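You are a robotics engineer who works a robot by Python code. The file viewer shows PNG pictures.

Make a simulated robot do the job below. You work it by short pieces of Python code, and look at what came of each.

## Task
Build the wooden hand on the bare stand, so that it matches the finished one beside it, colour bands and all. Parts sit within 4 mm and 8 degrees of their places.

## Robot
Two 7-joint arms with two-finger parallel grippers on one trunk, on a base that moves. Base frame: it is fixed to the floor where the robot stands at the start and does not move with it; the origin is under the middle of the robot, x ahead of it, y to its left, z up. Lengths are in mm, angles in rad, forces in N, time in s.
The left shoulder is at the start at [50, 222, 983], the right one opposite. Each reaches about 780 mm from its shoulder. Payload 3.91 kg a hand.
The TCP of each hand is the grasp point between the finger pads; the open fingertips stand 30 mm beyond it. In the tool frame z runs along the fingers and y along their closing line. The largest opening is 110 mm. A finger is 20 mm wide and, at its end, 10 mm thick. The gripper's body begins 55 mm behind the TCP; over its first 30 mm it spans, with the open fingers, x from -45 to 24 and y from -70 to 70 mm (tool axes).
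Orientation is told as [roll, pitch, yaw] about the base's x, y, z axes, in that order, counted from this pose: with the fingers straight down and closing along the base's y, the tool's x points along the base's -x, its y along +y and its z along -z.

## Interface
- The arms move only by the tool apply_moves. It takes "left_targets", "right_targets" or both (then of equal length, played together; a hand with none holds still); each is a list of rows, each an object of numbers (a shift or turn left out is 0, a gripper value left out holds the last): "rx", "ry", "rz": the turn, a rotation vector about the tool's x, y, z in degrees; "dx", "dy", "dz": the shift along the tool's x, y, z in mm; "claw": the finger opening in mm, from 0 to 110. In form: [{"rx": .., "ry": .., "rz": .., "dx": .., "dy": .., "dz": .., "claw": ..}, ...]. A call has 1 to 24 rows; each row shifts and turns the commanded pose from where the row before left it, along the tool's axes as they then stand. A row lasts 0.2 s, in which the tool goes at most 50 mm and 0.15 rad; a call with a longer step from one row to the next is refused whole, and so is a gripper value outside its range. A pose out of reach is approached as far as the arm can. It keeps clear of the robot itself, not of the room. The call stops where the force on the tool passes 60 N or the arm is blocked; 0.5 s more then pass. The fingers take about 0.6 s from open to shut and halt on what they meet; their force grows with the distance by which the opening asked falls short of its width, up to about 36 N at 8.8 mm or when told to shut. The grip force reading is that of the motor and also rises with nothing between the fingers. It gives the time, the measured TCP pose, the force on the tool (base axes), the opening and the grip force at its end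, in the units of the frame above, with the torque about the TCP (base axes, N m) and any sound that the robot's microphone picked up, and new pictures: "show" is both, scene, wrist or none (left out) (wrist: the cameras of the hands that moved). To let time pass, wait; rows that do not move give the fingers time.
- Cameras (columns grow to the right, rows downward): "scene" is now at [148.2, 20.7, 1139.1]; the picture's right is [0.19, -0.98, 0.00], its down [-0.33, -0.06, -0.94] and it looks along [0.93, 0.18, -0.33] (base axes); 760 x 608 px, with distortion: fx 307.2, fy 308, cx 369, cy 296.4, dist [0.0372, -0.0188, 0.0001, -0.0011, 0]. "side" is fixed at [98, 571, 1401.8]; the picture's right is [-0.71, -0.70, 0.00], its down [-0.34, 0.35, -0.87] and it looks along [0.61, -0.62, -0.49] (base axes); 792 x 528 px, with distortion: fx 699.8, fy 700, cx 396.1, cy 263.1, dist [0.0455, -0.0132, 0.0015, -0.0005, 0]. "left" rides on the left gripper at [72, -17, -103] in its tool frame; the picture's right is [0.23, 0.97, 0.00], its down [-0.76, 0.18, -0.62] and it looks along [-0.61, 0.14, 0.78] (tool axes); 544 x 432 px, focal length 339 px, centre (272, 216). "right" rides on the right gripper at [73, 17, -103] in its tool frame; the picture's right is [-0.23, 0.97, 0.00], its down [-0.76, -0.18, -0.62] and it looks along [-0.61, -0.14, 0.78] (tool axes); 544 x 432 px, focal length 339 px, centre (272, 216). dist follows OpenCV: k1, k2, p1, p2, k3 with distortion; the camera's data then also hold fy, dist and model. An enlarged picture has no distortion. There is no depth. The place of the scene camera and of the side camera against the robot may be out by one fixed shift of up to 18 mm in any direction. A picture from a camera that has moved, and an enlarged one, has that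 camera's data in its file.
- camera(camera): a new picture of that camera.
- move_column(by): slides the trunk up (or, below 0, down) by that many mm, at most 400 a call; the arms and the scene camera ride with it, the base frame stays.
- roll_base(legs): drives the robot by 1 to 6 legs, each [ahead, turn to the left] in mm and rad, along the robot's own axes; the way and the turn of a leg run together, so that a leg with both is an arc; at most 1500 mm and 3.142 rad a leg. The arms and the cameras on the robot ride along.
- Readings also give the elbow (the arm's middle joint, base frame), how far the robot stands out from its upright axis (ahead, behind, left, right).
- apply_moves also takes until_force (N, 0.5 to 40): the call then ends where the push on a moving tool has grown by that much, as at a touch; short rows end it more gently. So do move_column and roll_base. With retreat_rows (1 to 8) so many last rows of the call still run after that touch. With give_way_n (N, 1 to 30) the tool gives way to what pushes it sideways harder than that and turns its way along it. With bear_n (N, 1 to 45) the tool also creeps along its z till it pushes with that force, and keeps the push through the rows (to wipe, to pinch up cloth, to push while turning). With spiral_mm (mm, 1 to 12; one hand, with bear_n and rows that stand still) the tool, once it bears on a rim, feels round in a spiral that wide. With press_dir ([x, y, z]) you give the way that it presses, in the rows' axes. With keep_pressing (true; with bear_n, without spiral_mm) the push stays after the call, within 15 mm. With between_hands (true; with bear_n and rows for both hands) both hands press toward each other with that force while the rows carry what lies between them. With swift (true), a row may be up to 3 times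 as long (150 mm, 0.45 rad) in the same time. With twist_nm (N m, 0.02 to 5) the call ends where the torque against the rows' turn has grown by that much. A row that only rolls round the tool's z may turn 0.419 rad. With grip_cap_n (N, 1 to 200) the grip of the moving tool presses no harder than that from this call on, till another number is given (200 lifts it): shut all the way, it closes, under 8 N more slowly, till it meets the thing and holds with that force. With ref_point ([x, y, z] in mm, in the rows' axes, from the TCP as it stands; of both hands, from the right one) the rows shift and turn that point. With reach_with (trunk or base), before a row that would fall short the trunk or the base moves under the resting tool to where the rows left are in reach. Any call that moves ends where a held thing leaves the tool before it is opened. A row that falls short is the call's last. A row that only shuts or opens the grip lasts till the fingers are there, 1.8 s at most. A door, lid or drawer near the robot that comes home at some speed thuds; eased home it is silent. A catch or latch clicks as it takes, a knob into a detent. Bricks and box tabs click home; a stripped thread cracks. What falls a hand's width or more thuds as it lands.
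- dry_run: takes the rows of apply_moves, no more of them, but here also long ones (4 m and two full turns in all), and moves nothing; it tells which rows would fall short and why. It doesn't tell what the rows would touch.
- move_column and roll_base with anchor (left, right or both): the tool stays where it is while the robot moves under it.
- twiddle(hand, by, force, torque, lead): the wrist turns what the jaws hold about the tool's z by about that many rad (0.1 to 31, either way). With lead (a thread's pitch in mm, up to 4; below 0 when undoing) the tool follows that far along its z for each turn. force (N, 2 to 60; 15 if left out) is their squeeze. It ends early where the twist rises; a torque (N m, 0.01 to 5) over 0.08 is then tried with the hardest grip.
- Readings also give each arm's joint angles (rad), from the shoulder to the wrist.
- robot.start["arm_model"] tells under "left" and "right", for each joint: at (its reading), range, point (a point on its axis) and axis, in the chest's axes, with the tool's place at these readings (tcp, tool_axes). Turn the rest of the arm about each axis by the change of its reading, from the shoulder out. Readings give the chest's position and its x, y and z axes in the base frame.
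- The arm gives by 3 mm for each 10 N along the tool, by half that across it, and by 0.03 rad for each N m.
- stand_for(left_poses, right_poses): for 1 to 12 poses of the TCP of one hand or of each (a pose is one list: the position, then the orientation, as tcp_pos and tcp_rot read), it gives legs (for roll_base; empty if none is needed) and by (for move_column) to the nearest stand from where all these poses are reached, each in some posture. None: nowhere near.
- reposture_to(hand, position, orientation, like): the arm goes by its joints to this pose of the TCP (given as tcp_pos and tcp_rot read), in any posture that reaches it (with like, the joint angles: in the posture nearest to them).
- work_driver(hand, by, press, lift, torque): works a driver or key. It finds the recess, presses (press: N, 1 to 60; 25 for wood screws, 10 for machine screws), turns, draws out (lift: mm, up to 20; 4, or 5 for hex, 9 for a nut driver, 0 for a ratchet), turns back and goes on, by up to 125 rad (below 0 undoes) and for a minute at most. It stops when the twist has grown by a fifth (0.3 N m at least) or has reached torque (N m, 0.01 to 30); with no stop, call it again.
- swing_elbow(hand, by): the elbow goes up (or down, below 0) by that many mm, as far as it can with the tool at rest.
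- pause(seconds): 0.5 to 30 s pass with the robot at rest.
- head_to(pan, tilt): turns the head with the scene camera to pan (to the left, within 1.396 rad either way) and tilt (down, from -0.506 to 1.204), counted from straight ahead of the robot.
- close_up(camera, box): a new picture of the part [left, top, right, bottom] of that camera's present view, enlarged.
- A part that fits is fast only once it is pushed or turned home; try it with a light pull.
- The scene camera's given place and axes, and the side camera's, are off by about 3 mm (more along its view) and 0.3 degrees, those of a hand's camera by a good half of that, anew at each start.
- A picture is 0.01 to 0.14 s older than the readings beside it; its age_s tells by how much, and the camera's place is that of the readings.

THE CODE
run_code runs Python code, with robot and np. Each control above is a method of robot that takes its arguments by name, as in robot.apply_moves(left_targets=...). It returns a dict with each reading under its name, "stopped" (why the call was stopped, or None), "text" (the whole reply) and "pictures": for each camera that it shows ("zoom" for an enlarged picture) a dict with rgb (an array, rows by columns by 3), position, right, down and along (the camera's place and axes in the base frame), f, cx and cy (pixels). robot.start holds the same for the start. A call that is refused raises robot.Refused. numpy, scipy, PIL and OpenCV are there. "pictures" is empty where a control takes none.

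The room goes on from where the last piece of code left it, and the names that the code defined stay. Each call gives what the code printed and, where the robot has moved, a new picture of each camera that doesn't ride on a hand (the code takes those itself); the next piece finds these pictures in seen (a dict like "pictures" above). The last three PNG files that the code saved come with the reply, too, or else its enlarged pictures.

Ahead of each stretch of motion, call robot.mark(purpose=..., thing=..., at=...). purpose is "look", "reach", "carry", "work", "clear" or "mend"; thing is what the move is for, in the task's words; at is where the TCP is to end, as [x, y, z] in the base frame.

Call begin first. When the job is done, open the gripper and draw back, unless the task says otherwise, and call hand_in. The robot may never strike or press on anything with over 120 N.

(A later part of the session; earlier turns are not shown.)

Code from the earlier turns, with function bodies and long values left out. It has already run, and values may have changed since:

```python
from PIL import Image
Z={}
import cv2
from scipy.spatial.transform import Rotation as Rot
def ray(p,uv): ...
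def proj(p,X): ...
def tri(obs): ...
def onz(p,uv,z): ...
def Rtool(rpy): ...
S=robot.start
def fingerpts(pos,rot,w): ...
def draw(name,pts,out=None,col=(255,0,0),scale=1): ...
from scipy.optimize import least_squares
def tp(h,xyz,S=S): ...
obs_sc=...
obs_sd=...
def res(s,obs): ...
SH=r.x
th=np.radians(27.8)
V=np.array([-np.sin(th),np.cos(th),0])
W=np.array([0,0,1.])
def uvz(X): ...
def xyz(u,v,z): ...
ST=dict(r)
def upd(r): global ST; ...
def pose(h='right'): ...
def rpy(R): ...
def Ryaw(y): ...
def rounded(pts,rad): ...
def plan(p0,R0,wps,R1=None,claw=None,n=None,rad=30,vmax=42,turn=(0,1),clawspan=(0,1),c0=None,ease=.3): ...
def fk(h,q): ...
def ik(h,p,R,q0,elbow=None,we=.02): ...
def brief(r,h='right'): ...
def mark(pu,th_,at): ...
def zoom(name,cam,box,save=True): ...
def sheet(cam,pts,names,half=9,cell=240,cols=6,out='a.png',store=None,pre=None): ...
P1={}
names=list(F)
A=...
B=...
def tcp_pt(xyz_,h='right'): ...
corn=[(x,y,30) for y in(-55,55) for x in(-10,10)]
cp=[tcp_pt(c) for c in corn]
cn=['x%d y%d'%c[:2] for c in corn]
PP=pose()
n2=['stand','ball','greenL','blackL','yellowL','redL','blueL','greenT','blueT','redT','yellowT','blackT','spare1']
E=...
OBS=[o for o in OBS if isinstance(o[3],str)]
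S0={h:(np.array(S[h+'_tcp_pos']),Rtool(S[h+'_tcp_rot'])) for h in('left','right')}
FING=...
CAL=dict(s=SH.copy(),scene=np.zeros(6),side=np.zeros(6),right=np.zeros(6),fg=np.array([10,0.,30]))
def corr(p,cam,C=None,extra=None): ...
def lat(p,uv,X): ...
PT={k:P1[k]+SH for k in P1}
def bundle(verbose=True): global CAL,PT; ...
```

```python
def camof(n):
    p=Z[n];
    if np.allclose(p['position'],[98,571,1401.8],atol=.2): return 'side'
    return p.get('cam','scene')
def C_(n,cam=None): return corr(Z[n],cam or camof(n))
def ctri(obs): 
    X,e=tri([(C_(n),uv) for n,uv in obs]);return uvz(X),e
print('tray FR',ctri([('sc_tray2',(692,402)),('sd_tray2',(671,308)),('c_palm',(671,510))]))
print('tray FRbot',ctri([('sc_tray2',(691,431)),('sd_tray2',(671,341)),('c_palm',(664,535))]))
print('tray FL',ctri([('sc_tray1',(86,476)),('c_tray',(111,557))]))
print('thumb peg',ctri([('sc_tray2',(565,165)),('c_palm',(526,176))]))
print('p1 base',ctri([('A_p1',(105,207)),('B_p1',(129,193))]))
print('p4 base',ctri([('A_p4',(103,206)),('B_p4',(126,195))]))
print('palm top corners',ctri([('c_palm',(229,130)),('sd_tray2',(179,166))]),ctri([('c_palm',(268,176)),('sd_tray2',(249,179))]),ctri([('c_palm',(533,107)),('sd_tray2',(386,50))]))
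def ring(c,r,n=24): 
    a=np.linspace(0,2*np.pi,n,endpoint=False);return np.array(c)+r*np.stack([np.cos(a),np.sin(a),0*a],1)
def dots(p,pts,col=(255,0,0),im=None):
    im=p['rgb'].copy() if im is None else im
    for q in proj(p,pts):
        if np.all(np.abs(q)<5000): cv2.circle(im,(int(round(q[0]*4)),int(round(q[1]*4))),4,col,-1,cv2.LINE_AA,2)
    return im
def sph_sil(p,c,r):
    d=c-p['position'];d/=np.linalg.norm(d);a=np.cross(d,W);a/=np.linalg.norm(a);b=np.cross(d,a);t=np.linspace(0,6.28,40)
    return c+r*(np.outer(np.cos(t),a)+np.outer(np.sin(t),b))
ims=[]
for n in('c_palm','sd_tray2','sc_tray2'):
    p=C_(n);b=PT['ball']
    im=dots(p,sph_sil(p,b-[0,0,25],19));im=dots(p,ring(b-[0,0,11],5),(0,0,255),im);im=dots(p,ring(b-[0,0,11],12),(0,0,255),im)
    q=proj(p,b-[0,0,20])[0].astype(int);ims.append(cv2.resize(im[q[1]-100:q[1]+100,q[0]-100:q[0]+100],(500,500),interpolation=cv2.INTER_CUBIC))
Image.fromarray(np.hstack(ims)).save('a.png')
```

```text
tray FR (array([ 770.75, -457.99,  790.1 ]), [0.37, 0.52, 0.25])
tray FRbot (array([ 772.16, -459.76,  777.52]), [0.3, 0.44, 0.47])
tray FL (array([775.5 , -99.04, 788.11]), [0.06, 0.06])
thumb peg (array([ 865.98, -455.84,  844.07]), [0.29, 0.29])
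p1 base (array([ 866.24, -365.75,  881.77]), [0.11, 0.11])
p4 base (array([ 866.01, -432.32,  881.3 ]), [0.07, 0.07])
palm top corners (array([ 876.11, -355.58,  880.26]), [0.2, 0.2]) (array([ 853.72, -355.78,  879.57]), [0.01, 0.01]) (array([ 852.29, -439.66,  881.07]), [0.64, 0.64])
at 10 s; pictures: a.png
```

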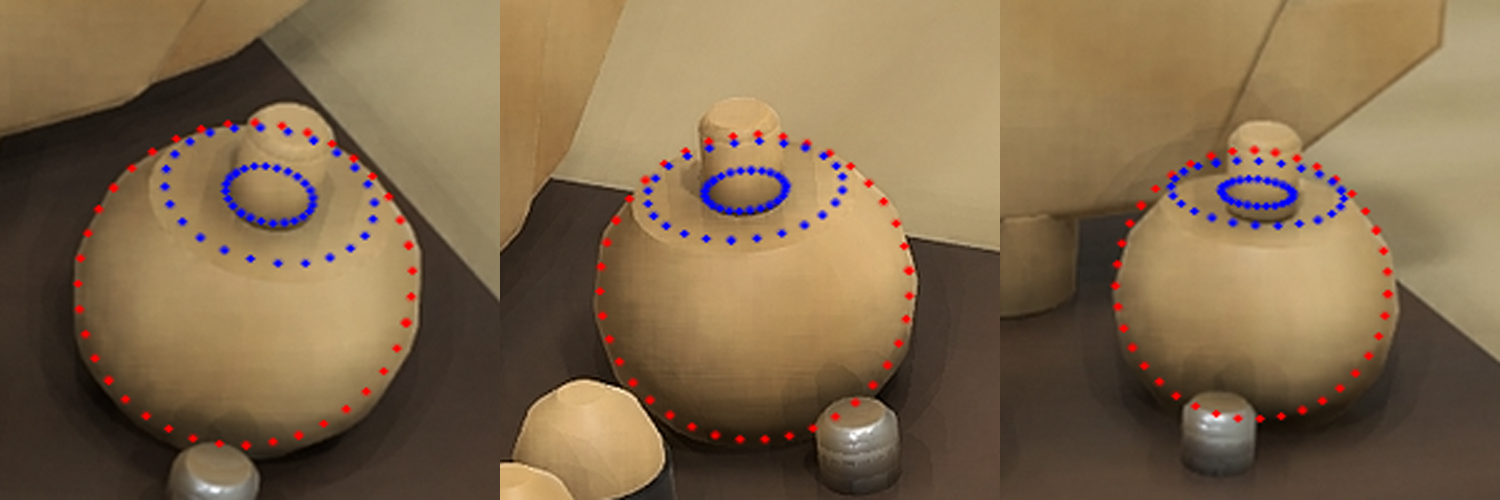

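```python
def Rtab(yaw_deg=0,tilt=0):
    return Rot.from_rotvec(-V*np.radians(tilt)).as_matrix()@Ryaw(th+np.radians(yaw_deg))
def run(rows,h='right',**kw):
    for i in range(0,len(rows),24):
        r=robot.apply_moves(**{h+'_targets':rows[i:i+24]},**kw)
        if r['stopped']: break
    return brief(r,h)
Rb=Rtab(0,12);print(uvz(Rb[:,2]))
ballc=PT['ball']-[0,0,26]
gB=ballc-21.5*Rb[:,2]
hov=gB-55*Rb[:,2]
p,R=pose()
rows,P_,_=plan(p,R,[gB-170*Rb[:,2],hov],Rb,claw=48,c0=110,clawspan=(0,.7),rad=120,turn=(0,.8),ease=.25)
print(len(rows),uvz(hov));d=robot.dry_run(right_targets=rows);print(d['text'])
if 'every row is in reach' in d['text']:
    mark('reach','wrist ball',gB);run(rows)
    print(uvz(pose()[0]-hov),np.degrees(Rot.from_matrix(Rb.T@pose()[1]).as_rotvec()),uvz(ST['right_elbow']))
    Image.fromarray(robot.camera(camera='right')['pictures']['right']['rgb']).save('b.png')
```

```text
[ 0.21 -0.   -0.98]
17 [ 802.76 -417.85  880.57]
every row is in reach
t 13.7 stop: None | uvz [ 803.7  -421.03  880.5 ] rpy [ -0.29 -11.8   27.73] F [-0.1 -0.4 -0.4] T [-0.01, 0.02, -0.02] w 48.3 0.1 q [1.73, 1.145, -2.019, 1.6, -1.614, 1.082, -2.667] chest [294.1, 121.0, 1138.1]
    ["right joints allow a turn about the tool's z of: [5.585, -0.349]"]
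[ 0.94 -3.18 -0.07] [0.3  0.2  0.07] [ 507.71 -518.65 1152.  ]
at 14 s; pictures: scene, side, b.png
```

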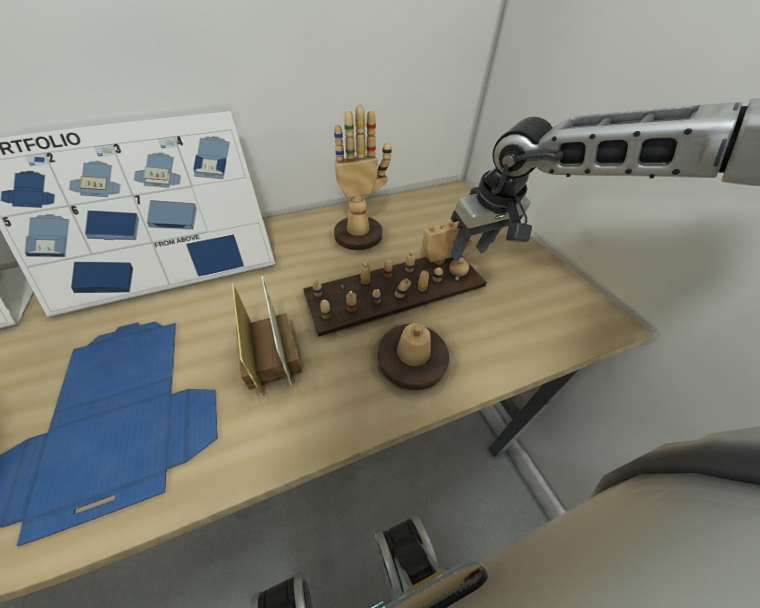

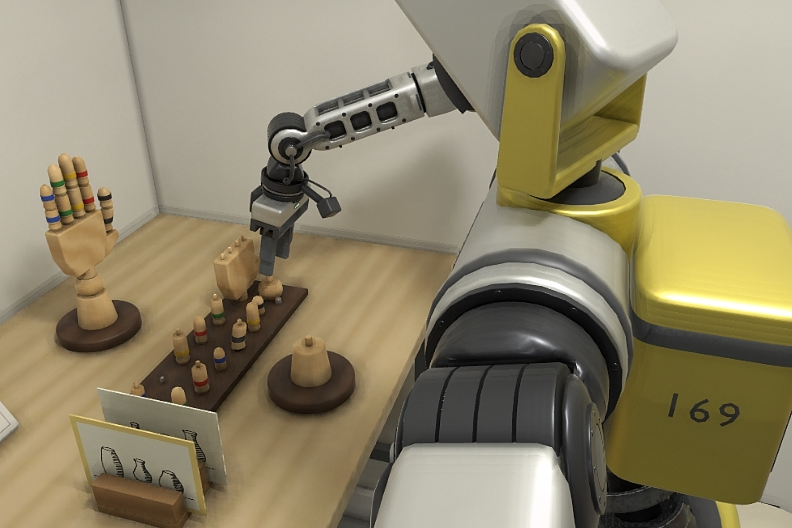

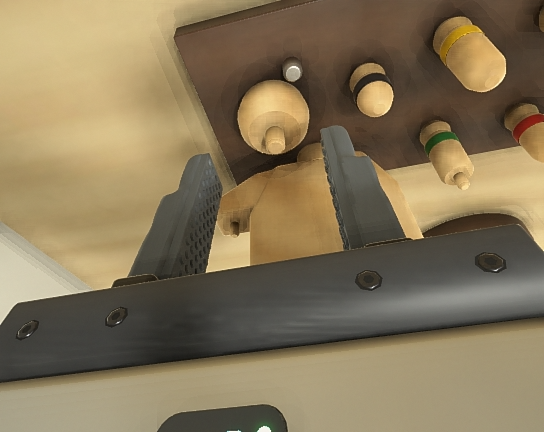

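```python
def sheet(cam,pts,names,half=9,cell=240,cols=6,out=None,store=None,over=None):
    """enlarged cut-outs about true points; each cell is a pinhole picture of its own"""
    full=corr(robot.camera(camera=cam)['pictures'][cam],cam);cells=[]
    for i,(X,nm) in enumerate(zip(pts,names)):
        c=proj(full,X)[0];H,Wd=full['rgb'].shape[:2];dep=(X-full['position'])@full['along']
        b=max(H/12,1.25*half*full['f']/dep);bw,bh=b*Wd/H,b
        z=robot.close_up(camera=cam,box=[float(np.clip(c[0]-bw,0,Wd-12)),float(np.clip(c[1]-bh,0,H-12)),float(np.clip(c[0]+bw,12,Wd)),float(np.clip(c[1]+bh,12,H))])['pictures']['zoom']
        zc=corr(z,cam);q=proj(zc,X)[0];s=cell/(2*half*z['f']/dep)
        M=np.array([[s,0,cell/2-s*q[0]],[0,s,cell/2-s*q[1]]])
        im=cv2.warpAffine(z['rgb'],M,(cell,cell),flags=cv2.INTER_CUBIC)
        pc=dict(z);pc.update(rgb=im.copy(),f=z['f']*s,cx=z['cx']*s+M[0,2],cy=z['cy']*s+M[1,2],cam=cam)
        if store: Z[store+nm]=pc
        im=im.copy()
        for t in range(0,cell,20):
            cv2.line(im,(t,0),(t,5 if t%60 else 10),(255,255,255),1);cv2.line(im,(0,t),(5 if t%60 else 10,t),(255,255,255),1)
        if over is None: cv2.drawMarker(im,(cell//2,cell//2),(255,0,0),cv2.MARKER_CROSS,11,1)
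        else:
            for pts_,col in over: dots(corr(pc,cam),pts_,col,im)
        cv2.putText(im,cam[:2]+' '+nm,(14,cell-6),0,.45,(255,255,255),1);cells.append(im)
    if out: tile(cells,cols,out)
    return cells
def tile(cells,cols,out):
    cells=list(cells)
    while len(cells)%cols: cells.append(np.zeros_like(cells[0]))
    Image.fromarray(np.vstack([np.hstack(cells[i:i+cols]) for i in range(0,len(cells),cols)])).save(out)
def fcorners():
    w=ST['right_grip_width'];fg=CAL['fg'];sg=[(x,y) for y in(-1,1) for x in(-1,1)]
    return [tcp_pt((x*fg[0],y*(w/2+fg[1]),fg[2])) for x,y in sg],['%d,%d'%s for s in sg]
PT['pt']=xyz(866,-455.8,844.1)
cp,cn=fcorners();PPb=pose()
n3=['ball','spare1','blackT','yellowT','greenL','pt']
cells=sheet('right',[PT[k] for k in n3],n3,store='F_')
cells+=sheet('right',cp,cn,store='Fr_')+sheet('scene',[PT['stand'],PT['greenL']],['stand','greenL'],store='Fc_')
cells+=sheet('scene',cp,cn,store='Fc_')+sheet('scene',[PT['blueL'],PT['p1']],['blueL','p1'],store='Fc_')
cells+=sheet('side',cp,cn,store='Fs_')
tile(cells,6,'a.png')
```

```text
at 14 s; pictures: a.png
```

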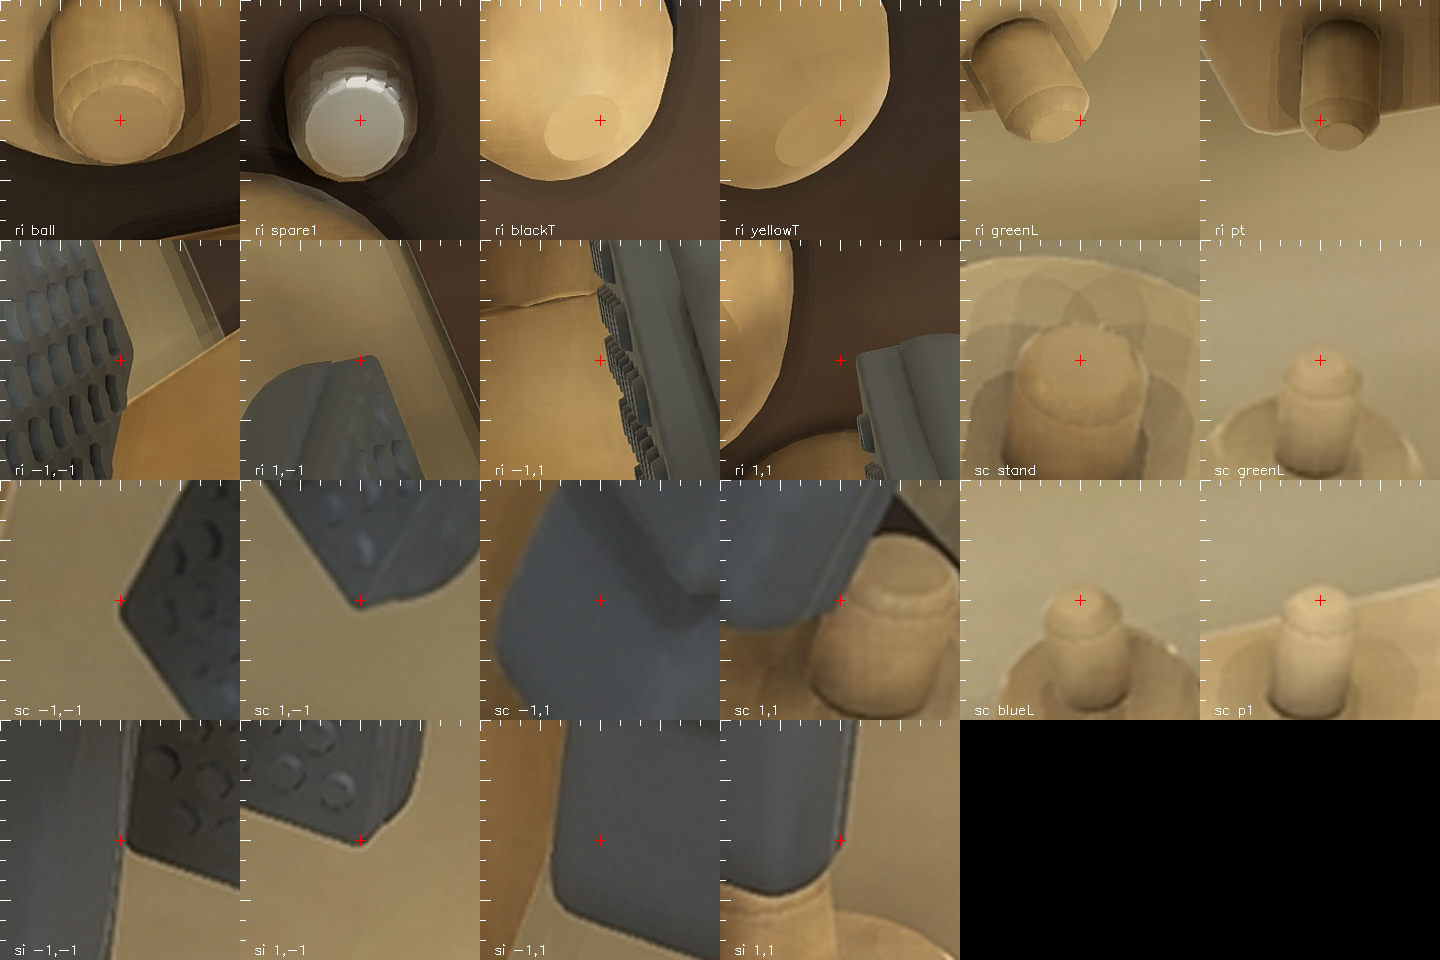

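```python
def add(cam,pre,d,sg=.2):
    for nm,a in d.items(): OBS.append((cam,pre+nm,(a[0]%240,a[1]%240),nm,sg))
def addf(cam,pre,d,PPx,w):
    for s_,a in d.items(): FING.append((cam,pre+'%d,%d'%s_,(a[0]%240,a[1]%240),s_,PPx,w))
add('right','F_',dict(ball=(122,124),spare1=(355,130),blackT=(583,127),yellowT=(815,133),greenL=(1055,126),pt=(1341,137)),.15)
add('scene','Fc_',dict(stand=(1080,364),greenL=(1319,364),blueL=(1080,598),p1=(1320,600)))
OBS.append(('scene','c_palm',(526,175),'pt',.5))
addf('right','Fr_',{(-1,-1):(134,352),(1,-1):(376,354),(1,1):(856,355)},PPb,48.3)
addf('scene','Fc_',{(-1,-1):(118,612),(1,-1):(359,611)},PPb,48.3)
addf('side','Fs_',{(-1,-1):(125,849),(1,-1):(359,847),(1,1):(841,848)},PPb,48.3)
for n,(p,R) in[('s_right',S0['right']),('E_ball',PP),('F_ball',PPb)]:
    c=Z[n];print(R.T@(c['position']-p),np.degrees(Rot.from_matrix(R.T@np.stack([c['right'],c['down'],c['along']],1)).as_rotvec()))
FING=[f for f in FING if not f[1].startswith(('sc_f','sd_f'))]
ex=bundle()
for k in PT: print(k,uvz(PT[k]))
for k,v in ex.items(): print(k,v)
```

```text
[  72.64   17.76 -103.16] [-27.5  -34.49  98.57]
[  72.63   17.19 -103.45] [-27.26 -34.72  98.72]
[  72.91   18.27 -103.29] [-27.44 -34.69  98.7 ]
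cost 25.445802144430502 97
{'s': array([-8.58, -5.18, -3.33]), 'scene': array([ 1.25, -1.05,  1.97,  0.01,  0.04, -0.02]), 'side': array([ 0.7 ,  1.12, -3.55,  0.05,  0.06, -0.  ]), 'right': array([ 1.26, -0.32, -1.57, -0.1 , -0.05, -0.16]), 'fg': array([ 9.8 ,  0.62, 30.02])}
stand [ 672.32 -238.13  861.3 ]
ball [ 819.49 -418.97  831.51]
p1 [ 866.53 -366.06  890.3 ]
p2 [ 866.19 -387.87  890.45]
p3 [ 865.96 -409.66  890.65]
p4 [ 865.97 -431.96  890.49]
greenL [ 861.85 -324.23  843.09]
blackL [ 802.1  -285.96  834.2 ]
yellowL [ 862.25 -224.15  846.11]
redL [ 802.59 -173.86  840.2 ]
blueL [ 862.67 -124.24  830.95]
greenT [ 802.99 -124.33  834.87]
blueT [ 802.6  -224.01  825.87]
redT [ 862.21 -274.28  833.95]
yellowT [ 801.99 -323.86  839.17]
blackT [ 815.23 -365.48  823.25]
spare1 [ 799.42 -403.93  800.54]
m_blue [1039.35 -238.37 1033.35]
m_green [1037.39 -259.77 1054.77]
m_yel [1037.1  -282.24 1061.6 ]
m_red [1035.77 -303.83 1050.79]
m_black [1034.23 -338.8   989.81]
pt [ 864.28 -454.52  847.87]
('right', (np.float64(556.9), np.float64(169.0), np.float64(1363.8))) [ 0.44 -0.19  0.06 -0.01  0.01 -0.01]
('right', (np.float64(816.7), np.float64(-24.0), np.float64(966.6))) [-0.37  0.17 -0.1  -0.01 -0.02 -0.03]
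('scene', (np.float64(421.2), np.float64(149.8), np.float64(1250.4))) [ 0.01 -0.01 -0.03  0.   -0.01  0.01]
('scene', (np.float64(421.7), np.float64(150.0), np.float64(1244.6))) [ 0.01 -0.01  0.05 -0.    0.01 -0.02]
at 14 s; pictures: none, as the robot has not moved
```

```python
MOUNT=[]
def sense():
    """best TCP pose: mean of the reading and of the hand camera's place"""
    c=robot.camera(camera='right')['pictures']['right'];p,R=pose()
    Rc=np.stack([c['right'],c['down'],c['along']],1);u_,_,v_=np.linalg.svd(Rc);Rc=u_@v_
    key=tuple(np.round(p,1))
    if key not in[m[0] for m in MOUNT]: MOUNT.append((key,Rc.T@(p-c['position']),Rot.from_matrix(Rc.T@R)))
    t=np.mean([m[1] for m in MOUNT],0);Rm=Rot.concatenate([m[2] for m in MOUNT]).mean().as_matrix()
    p2,R2=c['position']+Rc@t,Rc@Rm
    return (p+p2)/2,Rot.from_matrix([R,R2]).mean().as_matrix()
for n,(p,R) in[('s_right',S0['right']),('E_ball',PP)]:
    c=Z[n];Rc=np.stack([c['right'],c['down'],c['along']],1);MOUNT.append((tuple(np.round(p,1)),Rc.T@(p-c['position']),Rot.from_matrix(Rc.T@R)))
ballc=PT['ball']-[0,0,26];gB=ballc-21.5*Rb[:,2]
p,R=sense()
rows,_,_=plan(p,R,[gB-30*Rb[:,2],gB],Rb,n=6,rad=15,turn=(0,.6))
mark('reach','wrist ball',gB)
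run(rows)
p,R=sense();print('err',uvz(p-gB))
if np.linalg.norm(p-gB)<1.5:
    run([dict(claw=29),dict(),dict()])
    print('err',uvz(sense()[0]-gB))
Image.fromarray(robot.camera(camera='right')['pictures']['right']['rgb']).save('b.png')
```

```text
t 15.2 stop: None | uvz [ 815.48 -418.2   826.7 ] rpy [  0.23 -12.03  27.62] F [-0.21  0.45  0.  ] T [-0.01, 0.03, 0.02] w 48.3 0.0 q [1.592, 1.065, -2.026, 1.485, -1.618, 0.944, -2.681] chest [294.1, 121.0, 1138.1]
    ["right joints allow a turn about the tool's z of: [5.585, -0.175]"]
err [-0.29  0.48 -0.02]
t 16.2 stop: None | uvz [ 815.48 -418.42  826.6 ] rpy [  0.23 -12.03  27.62] F [ 0.23  0.22 -0.3 ] T [-0.01, -0.04, 0.0] w 37.2 30.0 q [1.592, 1.065, -2.026, 1.485, -1.618, 0.944, -2.681] chest [294.1, 121.0, 1138.1]
    ["right joints allow a turn about the tool's z of: [5.585, -0.175]"]
err [-0.17  0.36 -0.05]
at 16 s; pictures: scene, side, b.png
```

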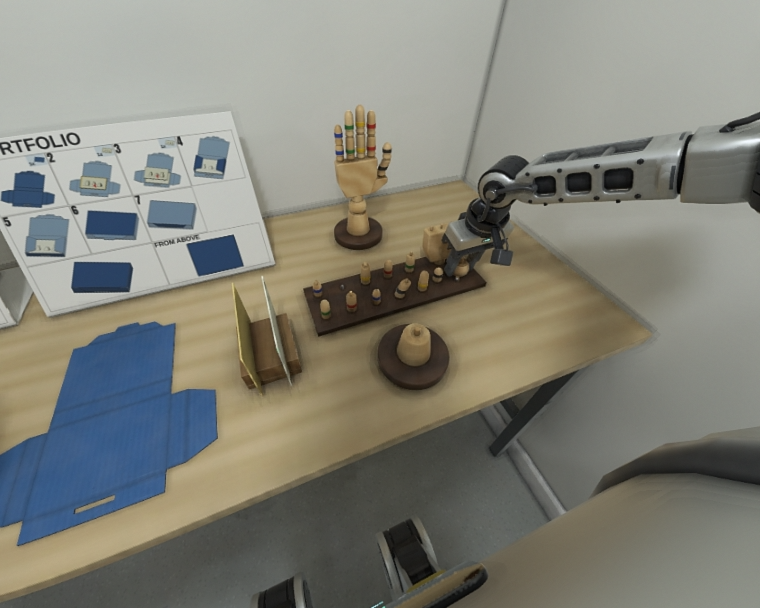

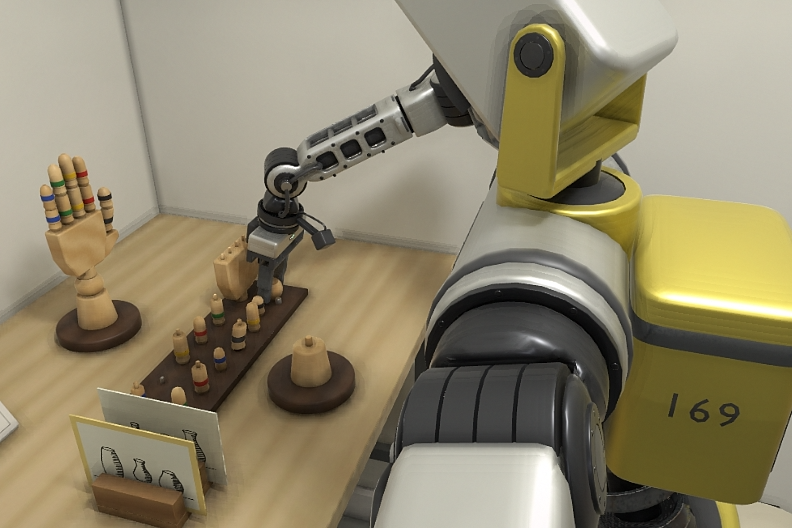

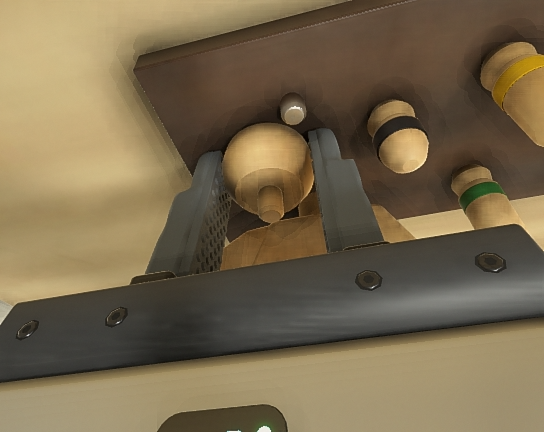

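```python
def handpic(name,box=(172,70,372,270)):
    return zoom(name,'right',box,save=False)
h0=handpic('h0')
pg,Rg=sense()
inhand=Rg.T@(PT['ball']-pg)     # ball's peg top in the tool frame
hb=PT['ball'][2]-789.5          # its height over the ball's foot
tgt=PT['stand']+[0,0,-12+hb]-Rb@inhand
mark('carry','wrist ball',tgt)
def line(d,n):
    R=sense()[1];v=R.T@np.array(d,float)/n
    return [dict(dx=float(v[0]),dy=float(v[1]),dz=float(v[2])) for _ in range(n)]
r=run(line([0,0,15],4),until_force=12)
if not r['stopped']:
    p,R=sense()
    rows,_,_=plan(p,R,[p+[0,0,75],tgt+[0,0,45],tgt+[0,0,18]],Rb,rad=[50,25],vmax=36)
    run(rows);print('err',uvz(sense()[0]-tgt))
h1=handpic('h1');Image.fromarray(np.hstack([h0['rgb'],h1['rgb']])).save('b.png')
```

```text
t 17.4 stop: None | uvz [ 815.42 -416.81  843.1 ] rpy [  0.23 -12.03  27.62] F [-0.08  0.49 -0.2 ] T [-0.02, 0.01, 0.01] w 37.2 29.9 q [1.623, 1.08, -2.014, 1.513, -1.618, 0.984, -2.676] chest [294.1, 121.0, 1138.1]
    ["right joints allow a turn about the tool's z of: [5.585, -0.175]"]
t 19.0 stop: stopped in row 6 (right hand): the held thing left the tool; the commanded pose is now the measured one | uvz [ 796.91 -397.89  912.6 ] rpy [  0.34 -12.38  27.79] F [ 0.21 -0.68  1.3 ] T [0.04, -0.02, 0.02] w 27.0 0.1 q [1.792, 1.162, -1.984, 1.696, -1.618, 1.162, -2.599] chest [293.8, 121.1, 1138.5]
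    ["right joints allow a turn about the tool's z of: [5.585, -0.349]", 'stopped in row 6 (right hand): the held thing left the tool; the commanded pose is now the measured one']
err [ 129.82 -160.36   26.99]
at 21 s; pictures: scene, side, b.png
```

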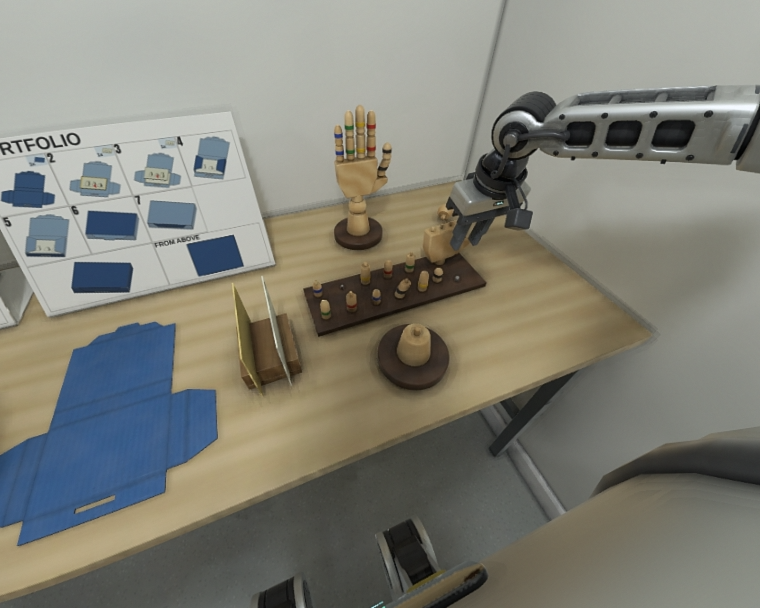

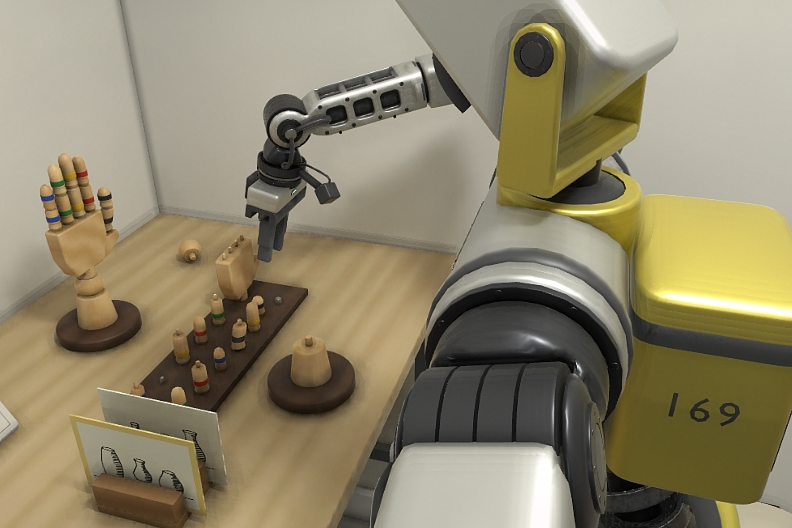

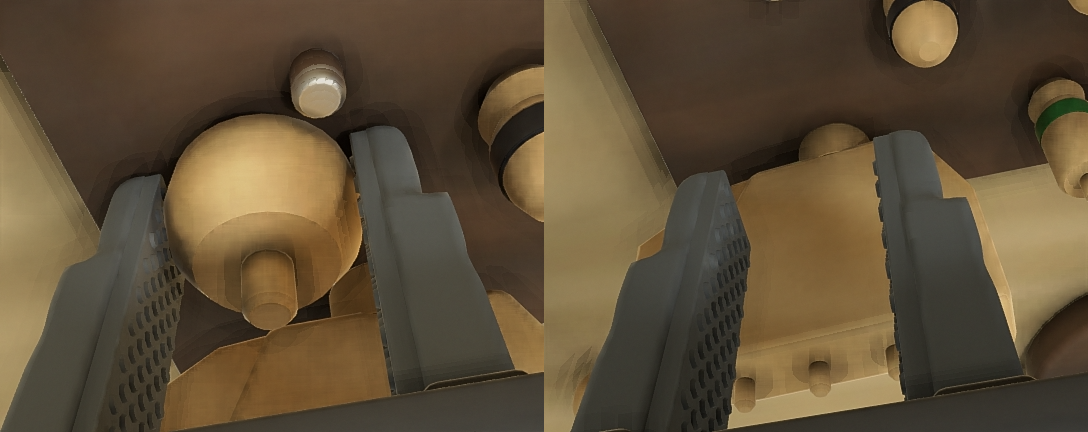

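```python
brief(robot.pause(seconds=0.5))
zoom('c_ball','scene',[415,185,480,237],save=False);zoom('s_ball','side',[125,207,257,295],save=False)
Image.fromarray(np.hstack([Z['c_ball']['rgb'][:524],Z['s_ball']['rgb']])).save('a.png')
n4=['p1','p2','p3','p4','greenL','blackT','yellowT','spare1','stand','blueL','m_blue','m_black']
cells=sheet('scene',[PT[k] for k in n4],n4,store='G_')+sheet('side',[PT[k] for k in n4],n4,store='H_');tile(cells,6,'b.png')
```

```text
t 22.6 stop: None | uvz [ 797.61 -398.49  912.9 ] rpy [  0.34 -12.38  27.79] F [ 0.16 -0.76  0.2 ] T [0.0, -0.02, -0.01] w 29.2 0.1 q [1.791, 1.162, -1.984, 1.695, -1.618, 1.162, -2.601] chest [294.1, 121.0, 1138.5]
at 23 s; pictures: scene, side, a.png, b.png
```

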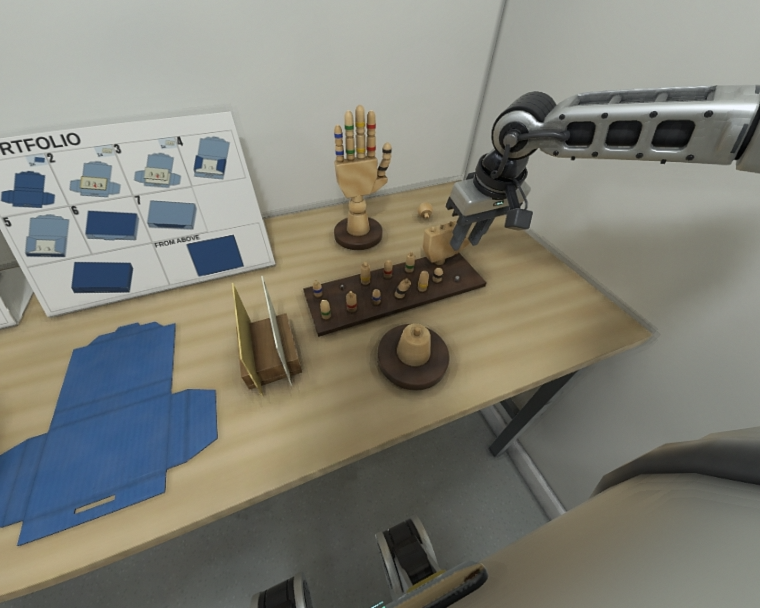

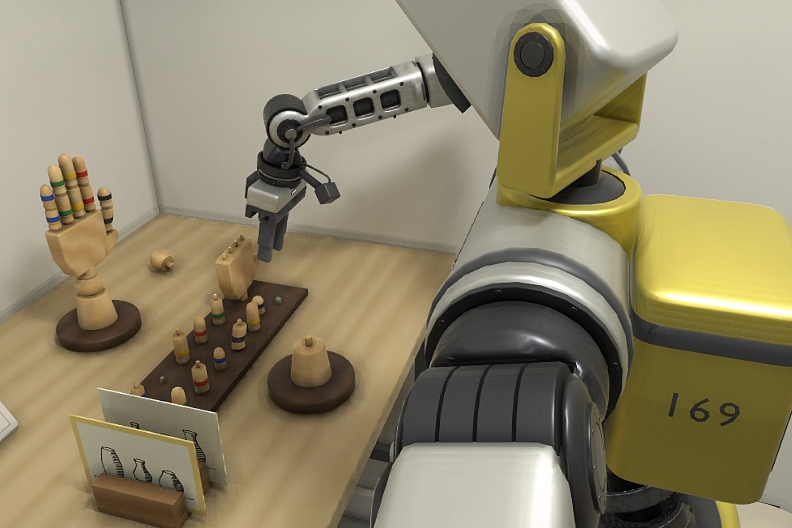

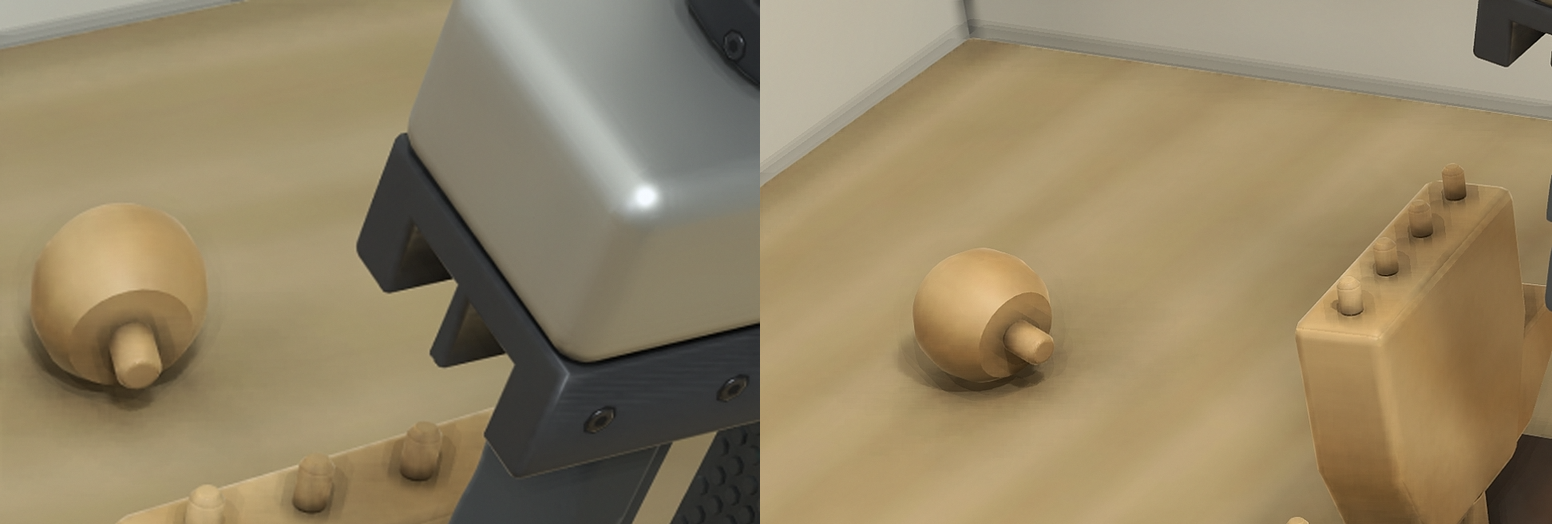

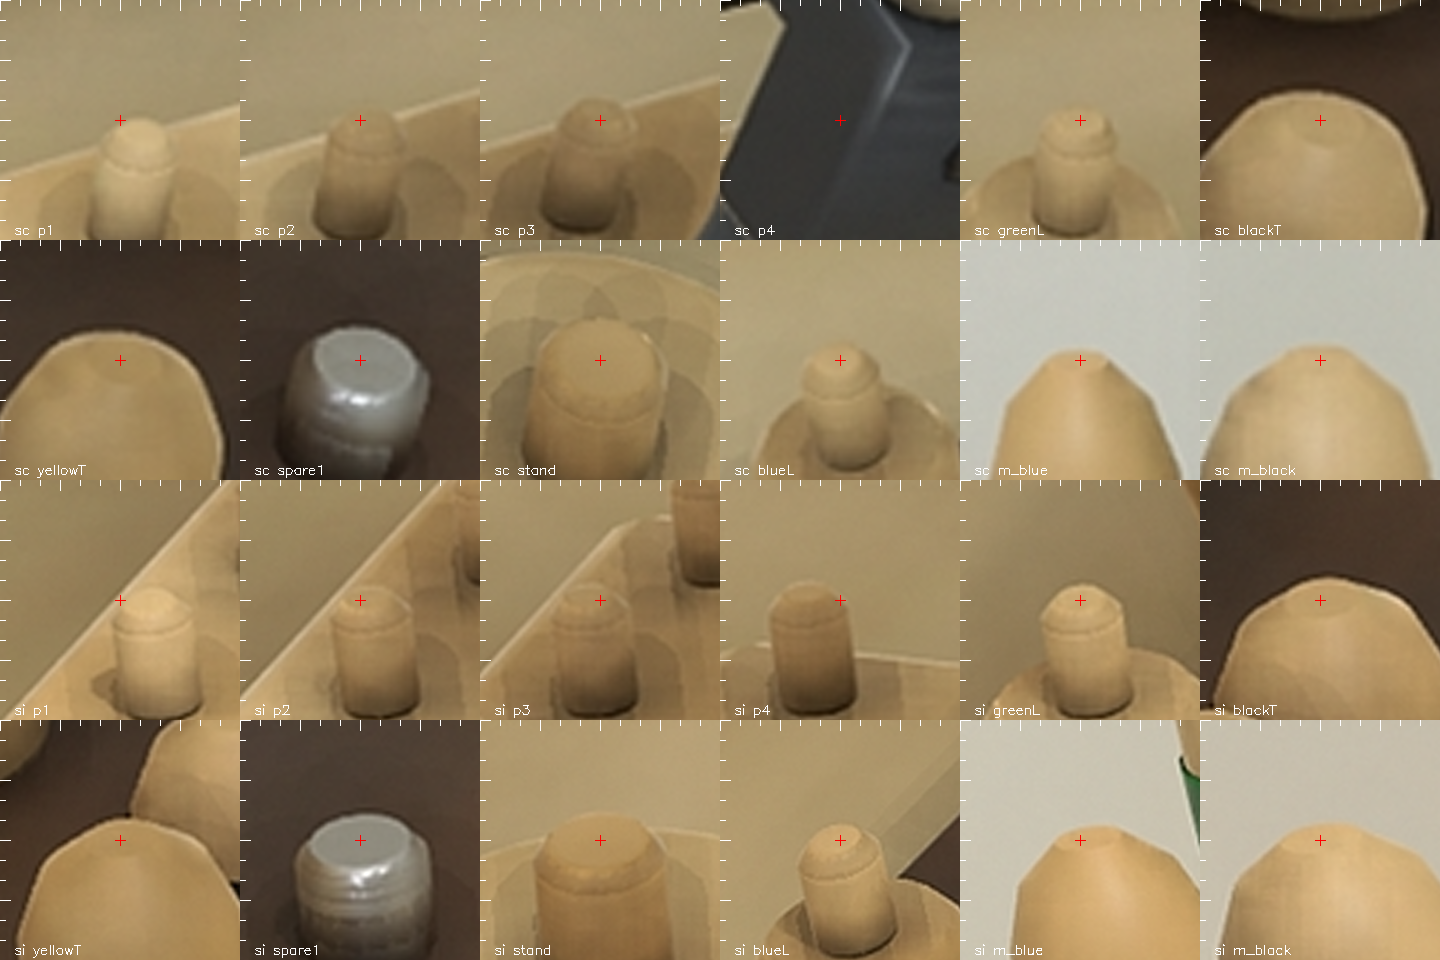

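```python
prev=None
for i in range(6):
    robot.pause(seconds=2.5)
    z=zoom('s_ball','side',[70,207,250,327],save=False)['rgb']
    if prev is not None:
        dd=np.abs(cv2.GaussianBlur(z.astype(float),(0,0),1.5)-cv2.GaussianBlur(prev.astype(float),(0,0),1.5));print(i,dd.max(),(dd>12).sum())
        if (dd>12).sum()<30: break
    prev=z
zoom('c_ball','scene',[360,180,470,268],save=False)
Image.fromarray(np.hstack([Z['c_ball']['rgb'][:524],Z['s_ball']['rgb'][:524]])).save('a.png')
```

```text
1 2.0329307172330005 0
at 28 s; pictures: scene, side, a.png
```

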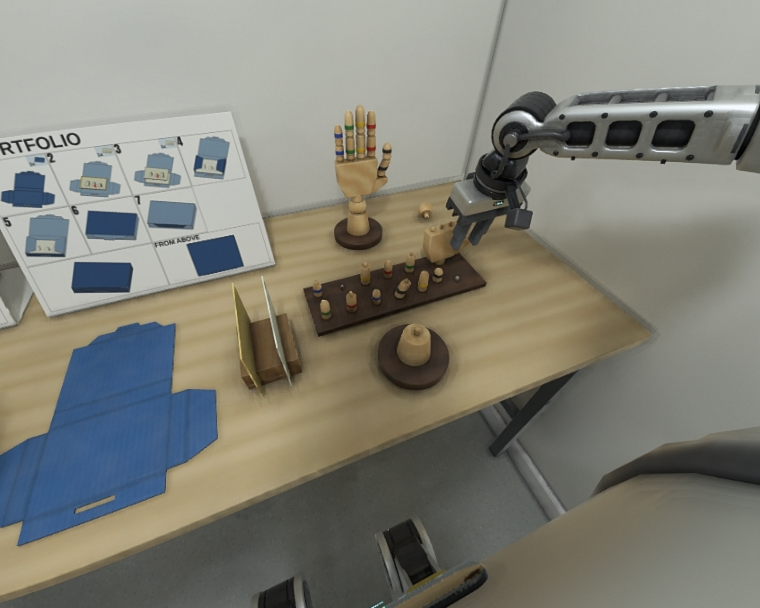

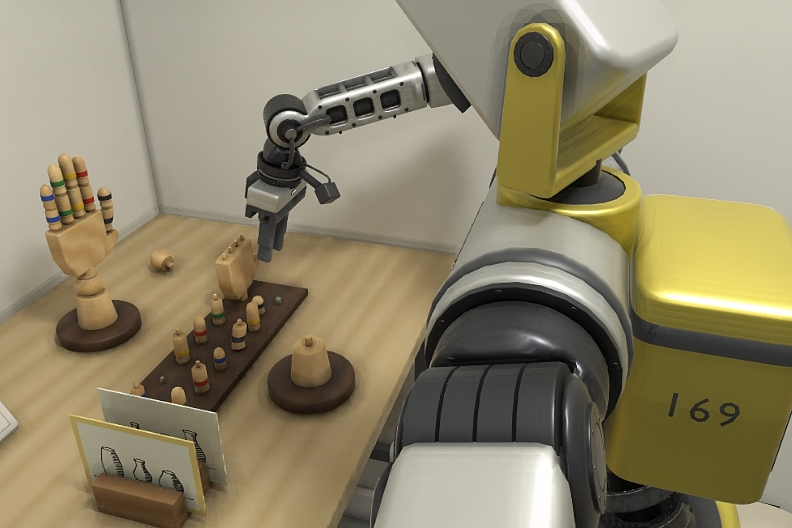

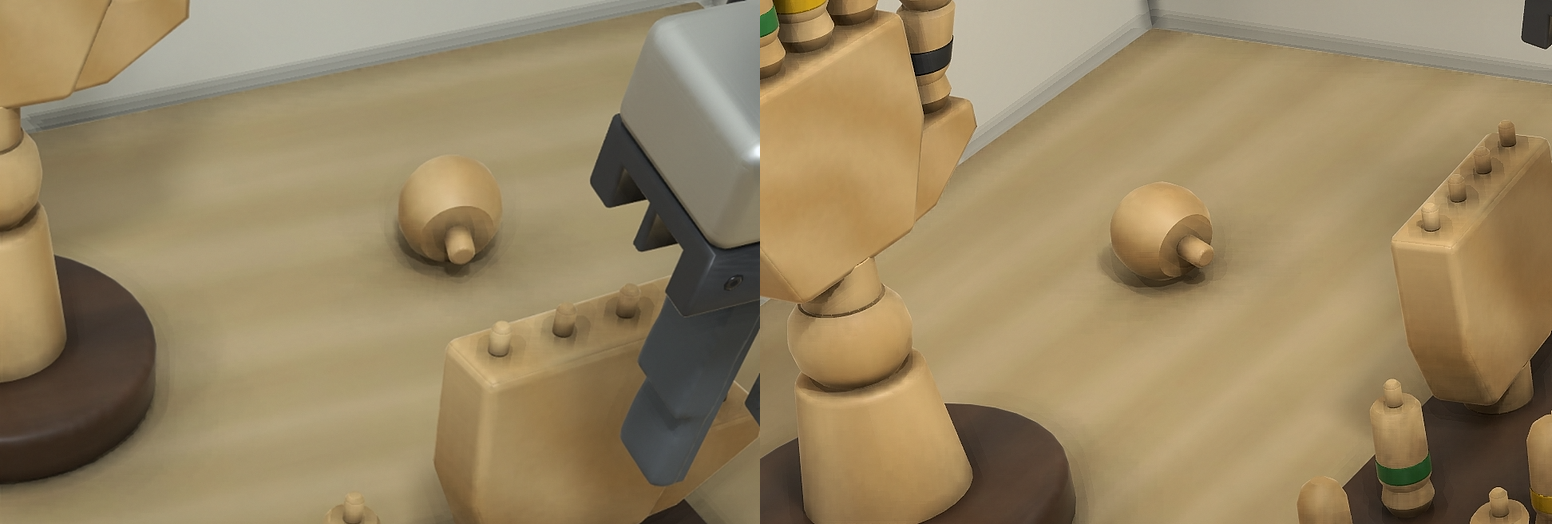

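```python
c0,e=ctri([('c_ball',(450,209)),('s_ball',(402,231))]);t0,e2=ctri([('c_ball',(460,253)),('s_ball',(446,258))]);print(c0,e,t0,e2)
bc=xyz(*c0);bt=xyz(*t0);ax=(bt-bc)/np.linalg.norm(bt-bc);print(uvz(ax),np.linalg.norm(bt-bc))
def ring3(c,ax,r,n=24):
    a=np.cross(ax,[.3,.5,.81]);a/=np.linalg.norm(a);b=np.cross(ax,a);t=np.linspace(0,2*np.pi,n,endpoint=False)
    return c+r*(np.outer(np.cos(t),a)+np.outer(np.sin(t),b))
def ballover(cam,bc,ax,store):
    p=corr(robot.camera(camera=cam)['pictures'][cam],cam)
    return sheet(cam,[bc],['ball'],half=32,cell=640,store=store,over=[(sph_sil(p,bc,19.7),(255,0,0)),(ring3(bc+14.2*ax,ax,13.7),(0,0,255)),(ring3(bc+26.2*ax,ax,3.7,12),(0,0,255))])
tile(ballover('scene',bc,ax,'I_')+ballover('side',bc,ax,'J_'),2,'a.png')
```

```text
[1051.02 -464.02  798.71] [0.31, 0.31] [1026.15 -455.38  795.47] [0.37, 0.37]
[-0.94  0.33 -0.12] 26.522146805230697
at 28 s; pictures: a.png
```

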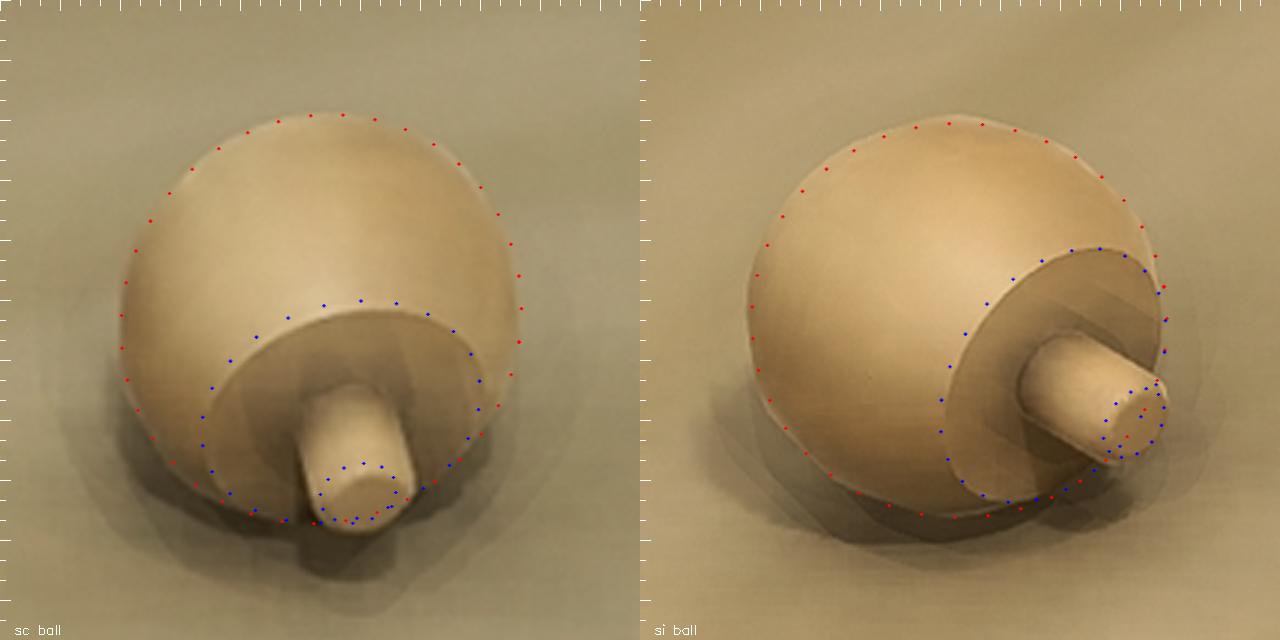

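```python
p,R=sense()
grid=[p+R@np.array([x,y,z]) for x,y,z in[(73,17,-103),(0,0,-190),(0,0,-55),(0,0,-85),(0,0,0),(0,0,30),(-45,70,-55),(-45,-70,-55),(24,70,-55),(24,-70,-55),(-45,70,-85),(24,70,-85)]]
c=p+R@np.array([20,0,-100])
cells=sheet('scene',[c],['g'],half=150,cell=750,store='K_',over=[(np.array(grid),(255,0,0))])+sheet('side',[c],['g'],half=150,cell=750,store='L_',over=[(np.array(grid),(255,0,0))])
tile(cells,2,'a.png')
```

```text
at 28 s; pictures: a.png
```

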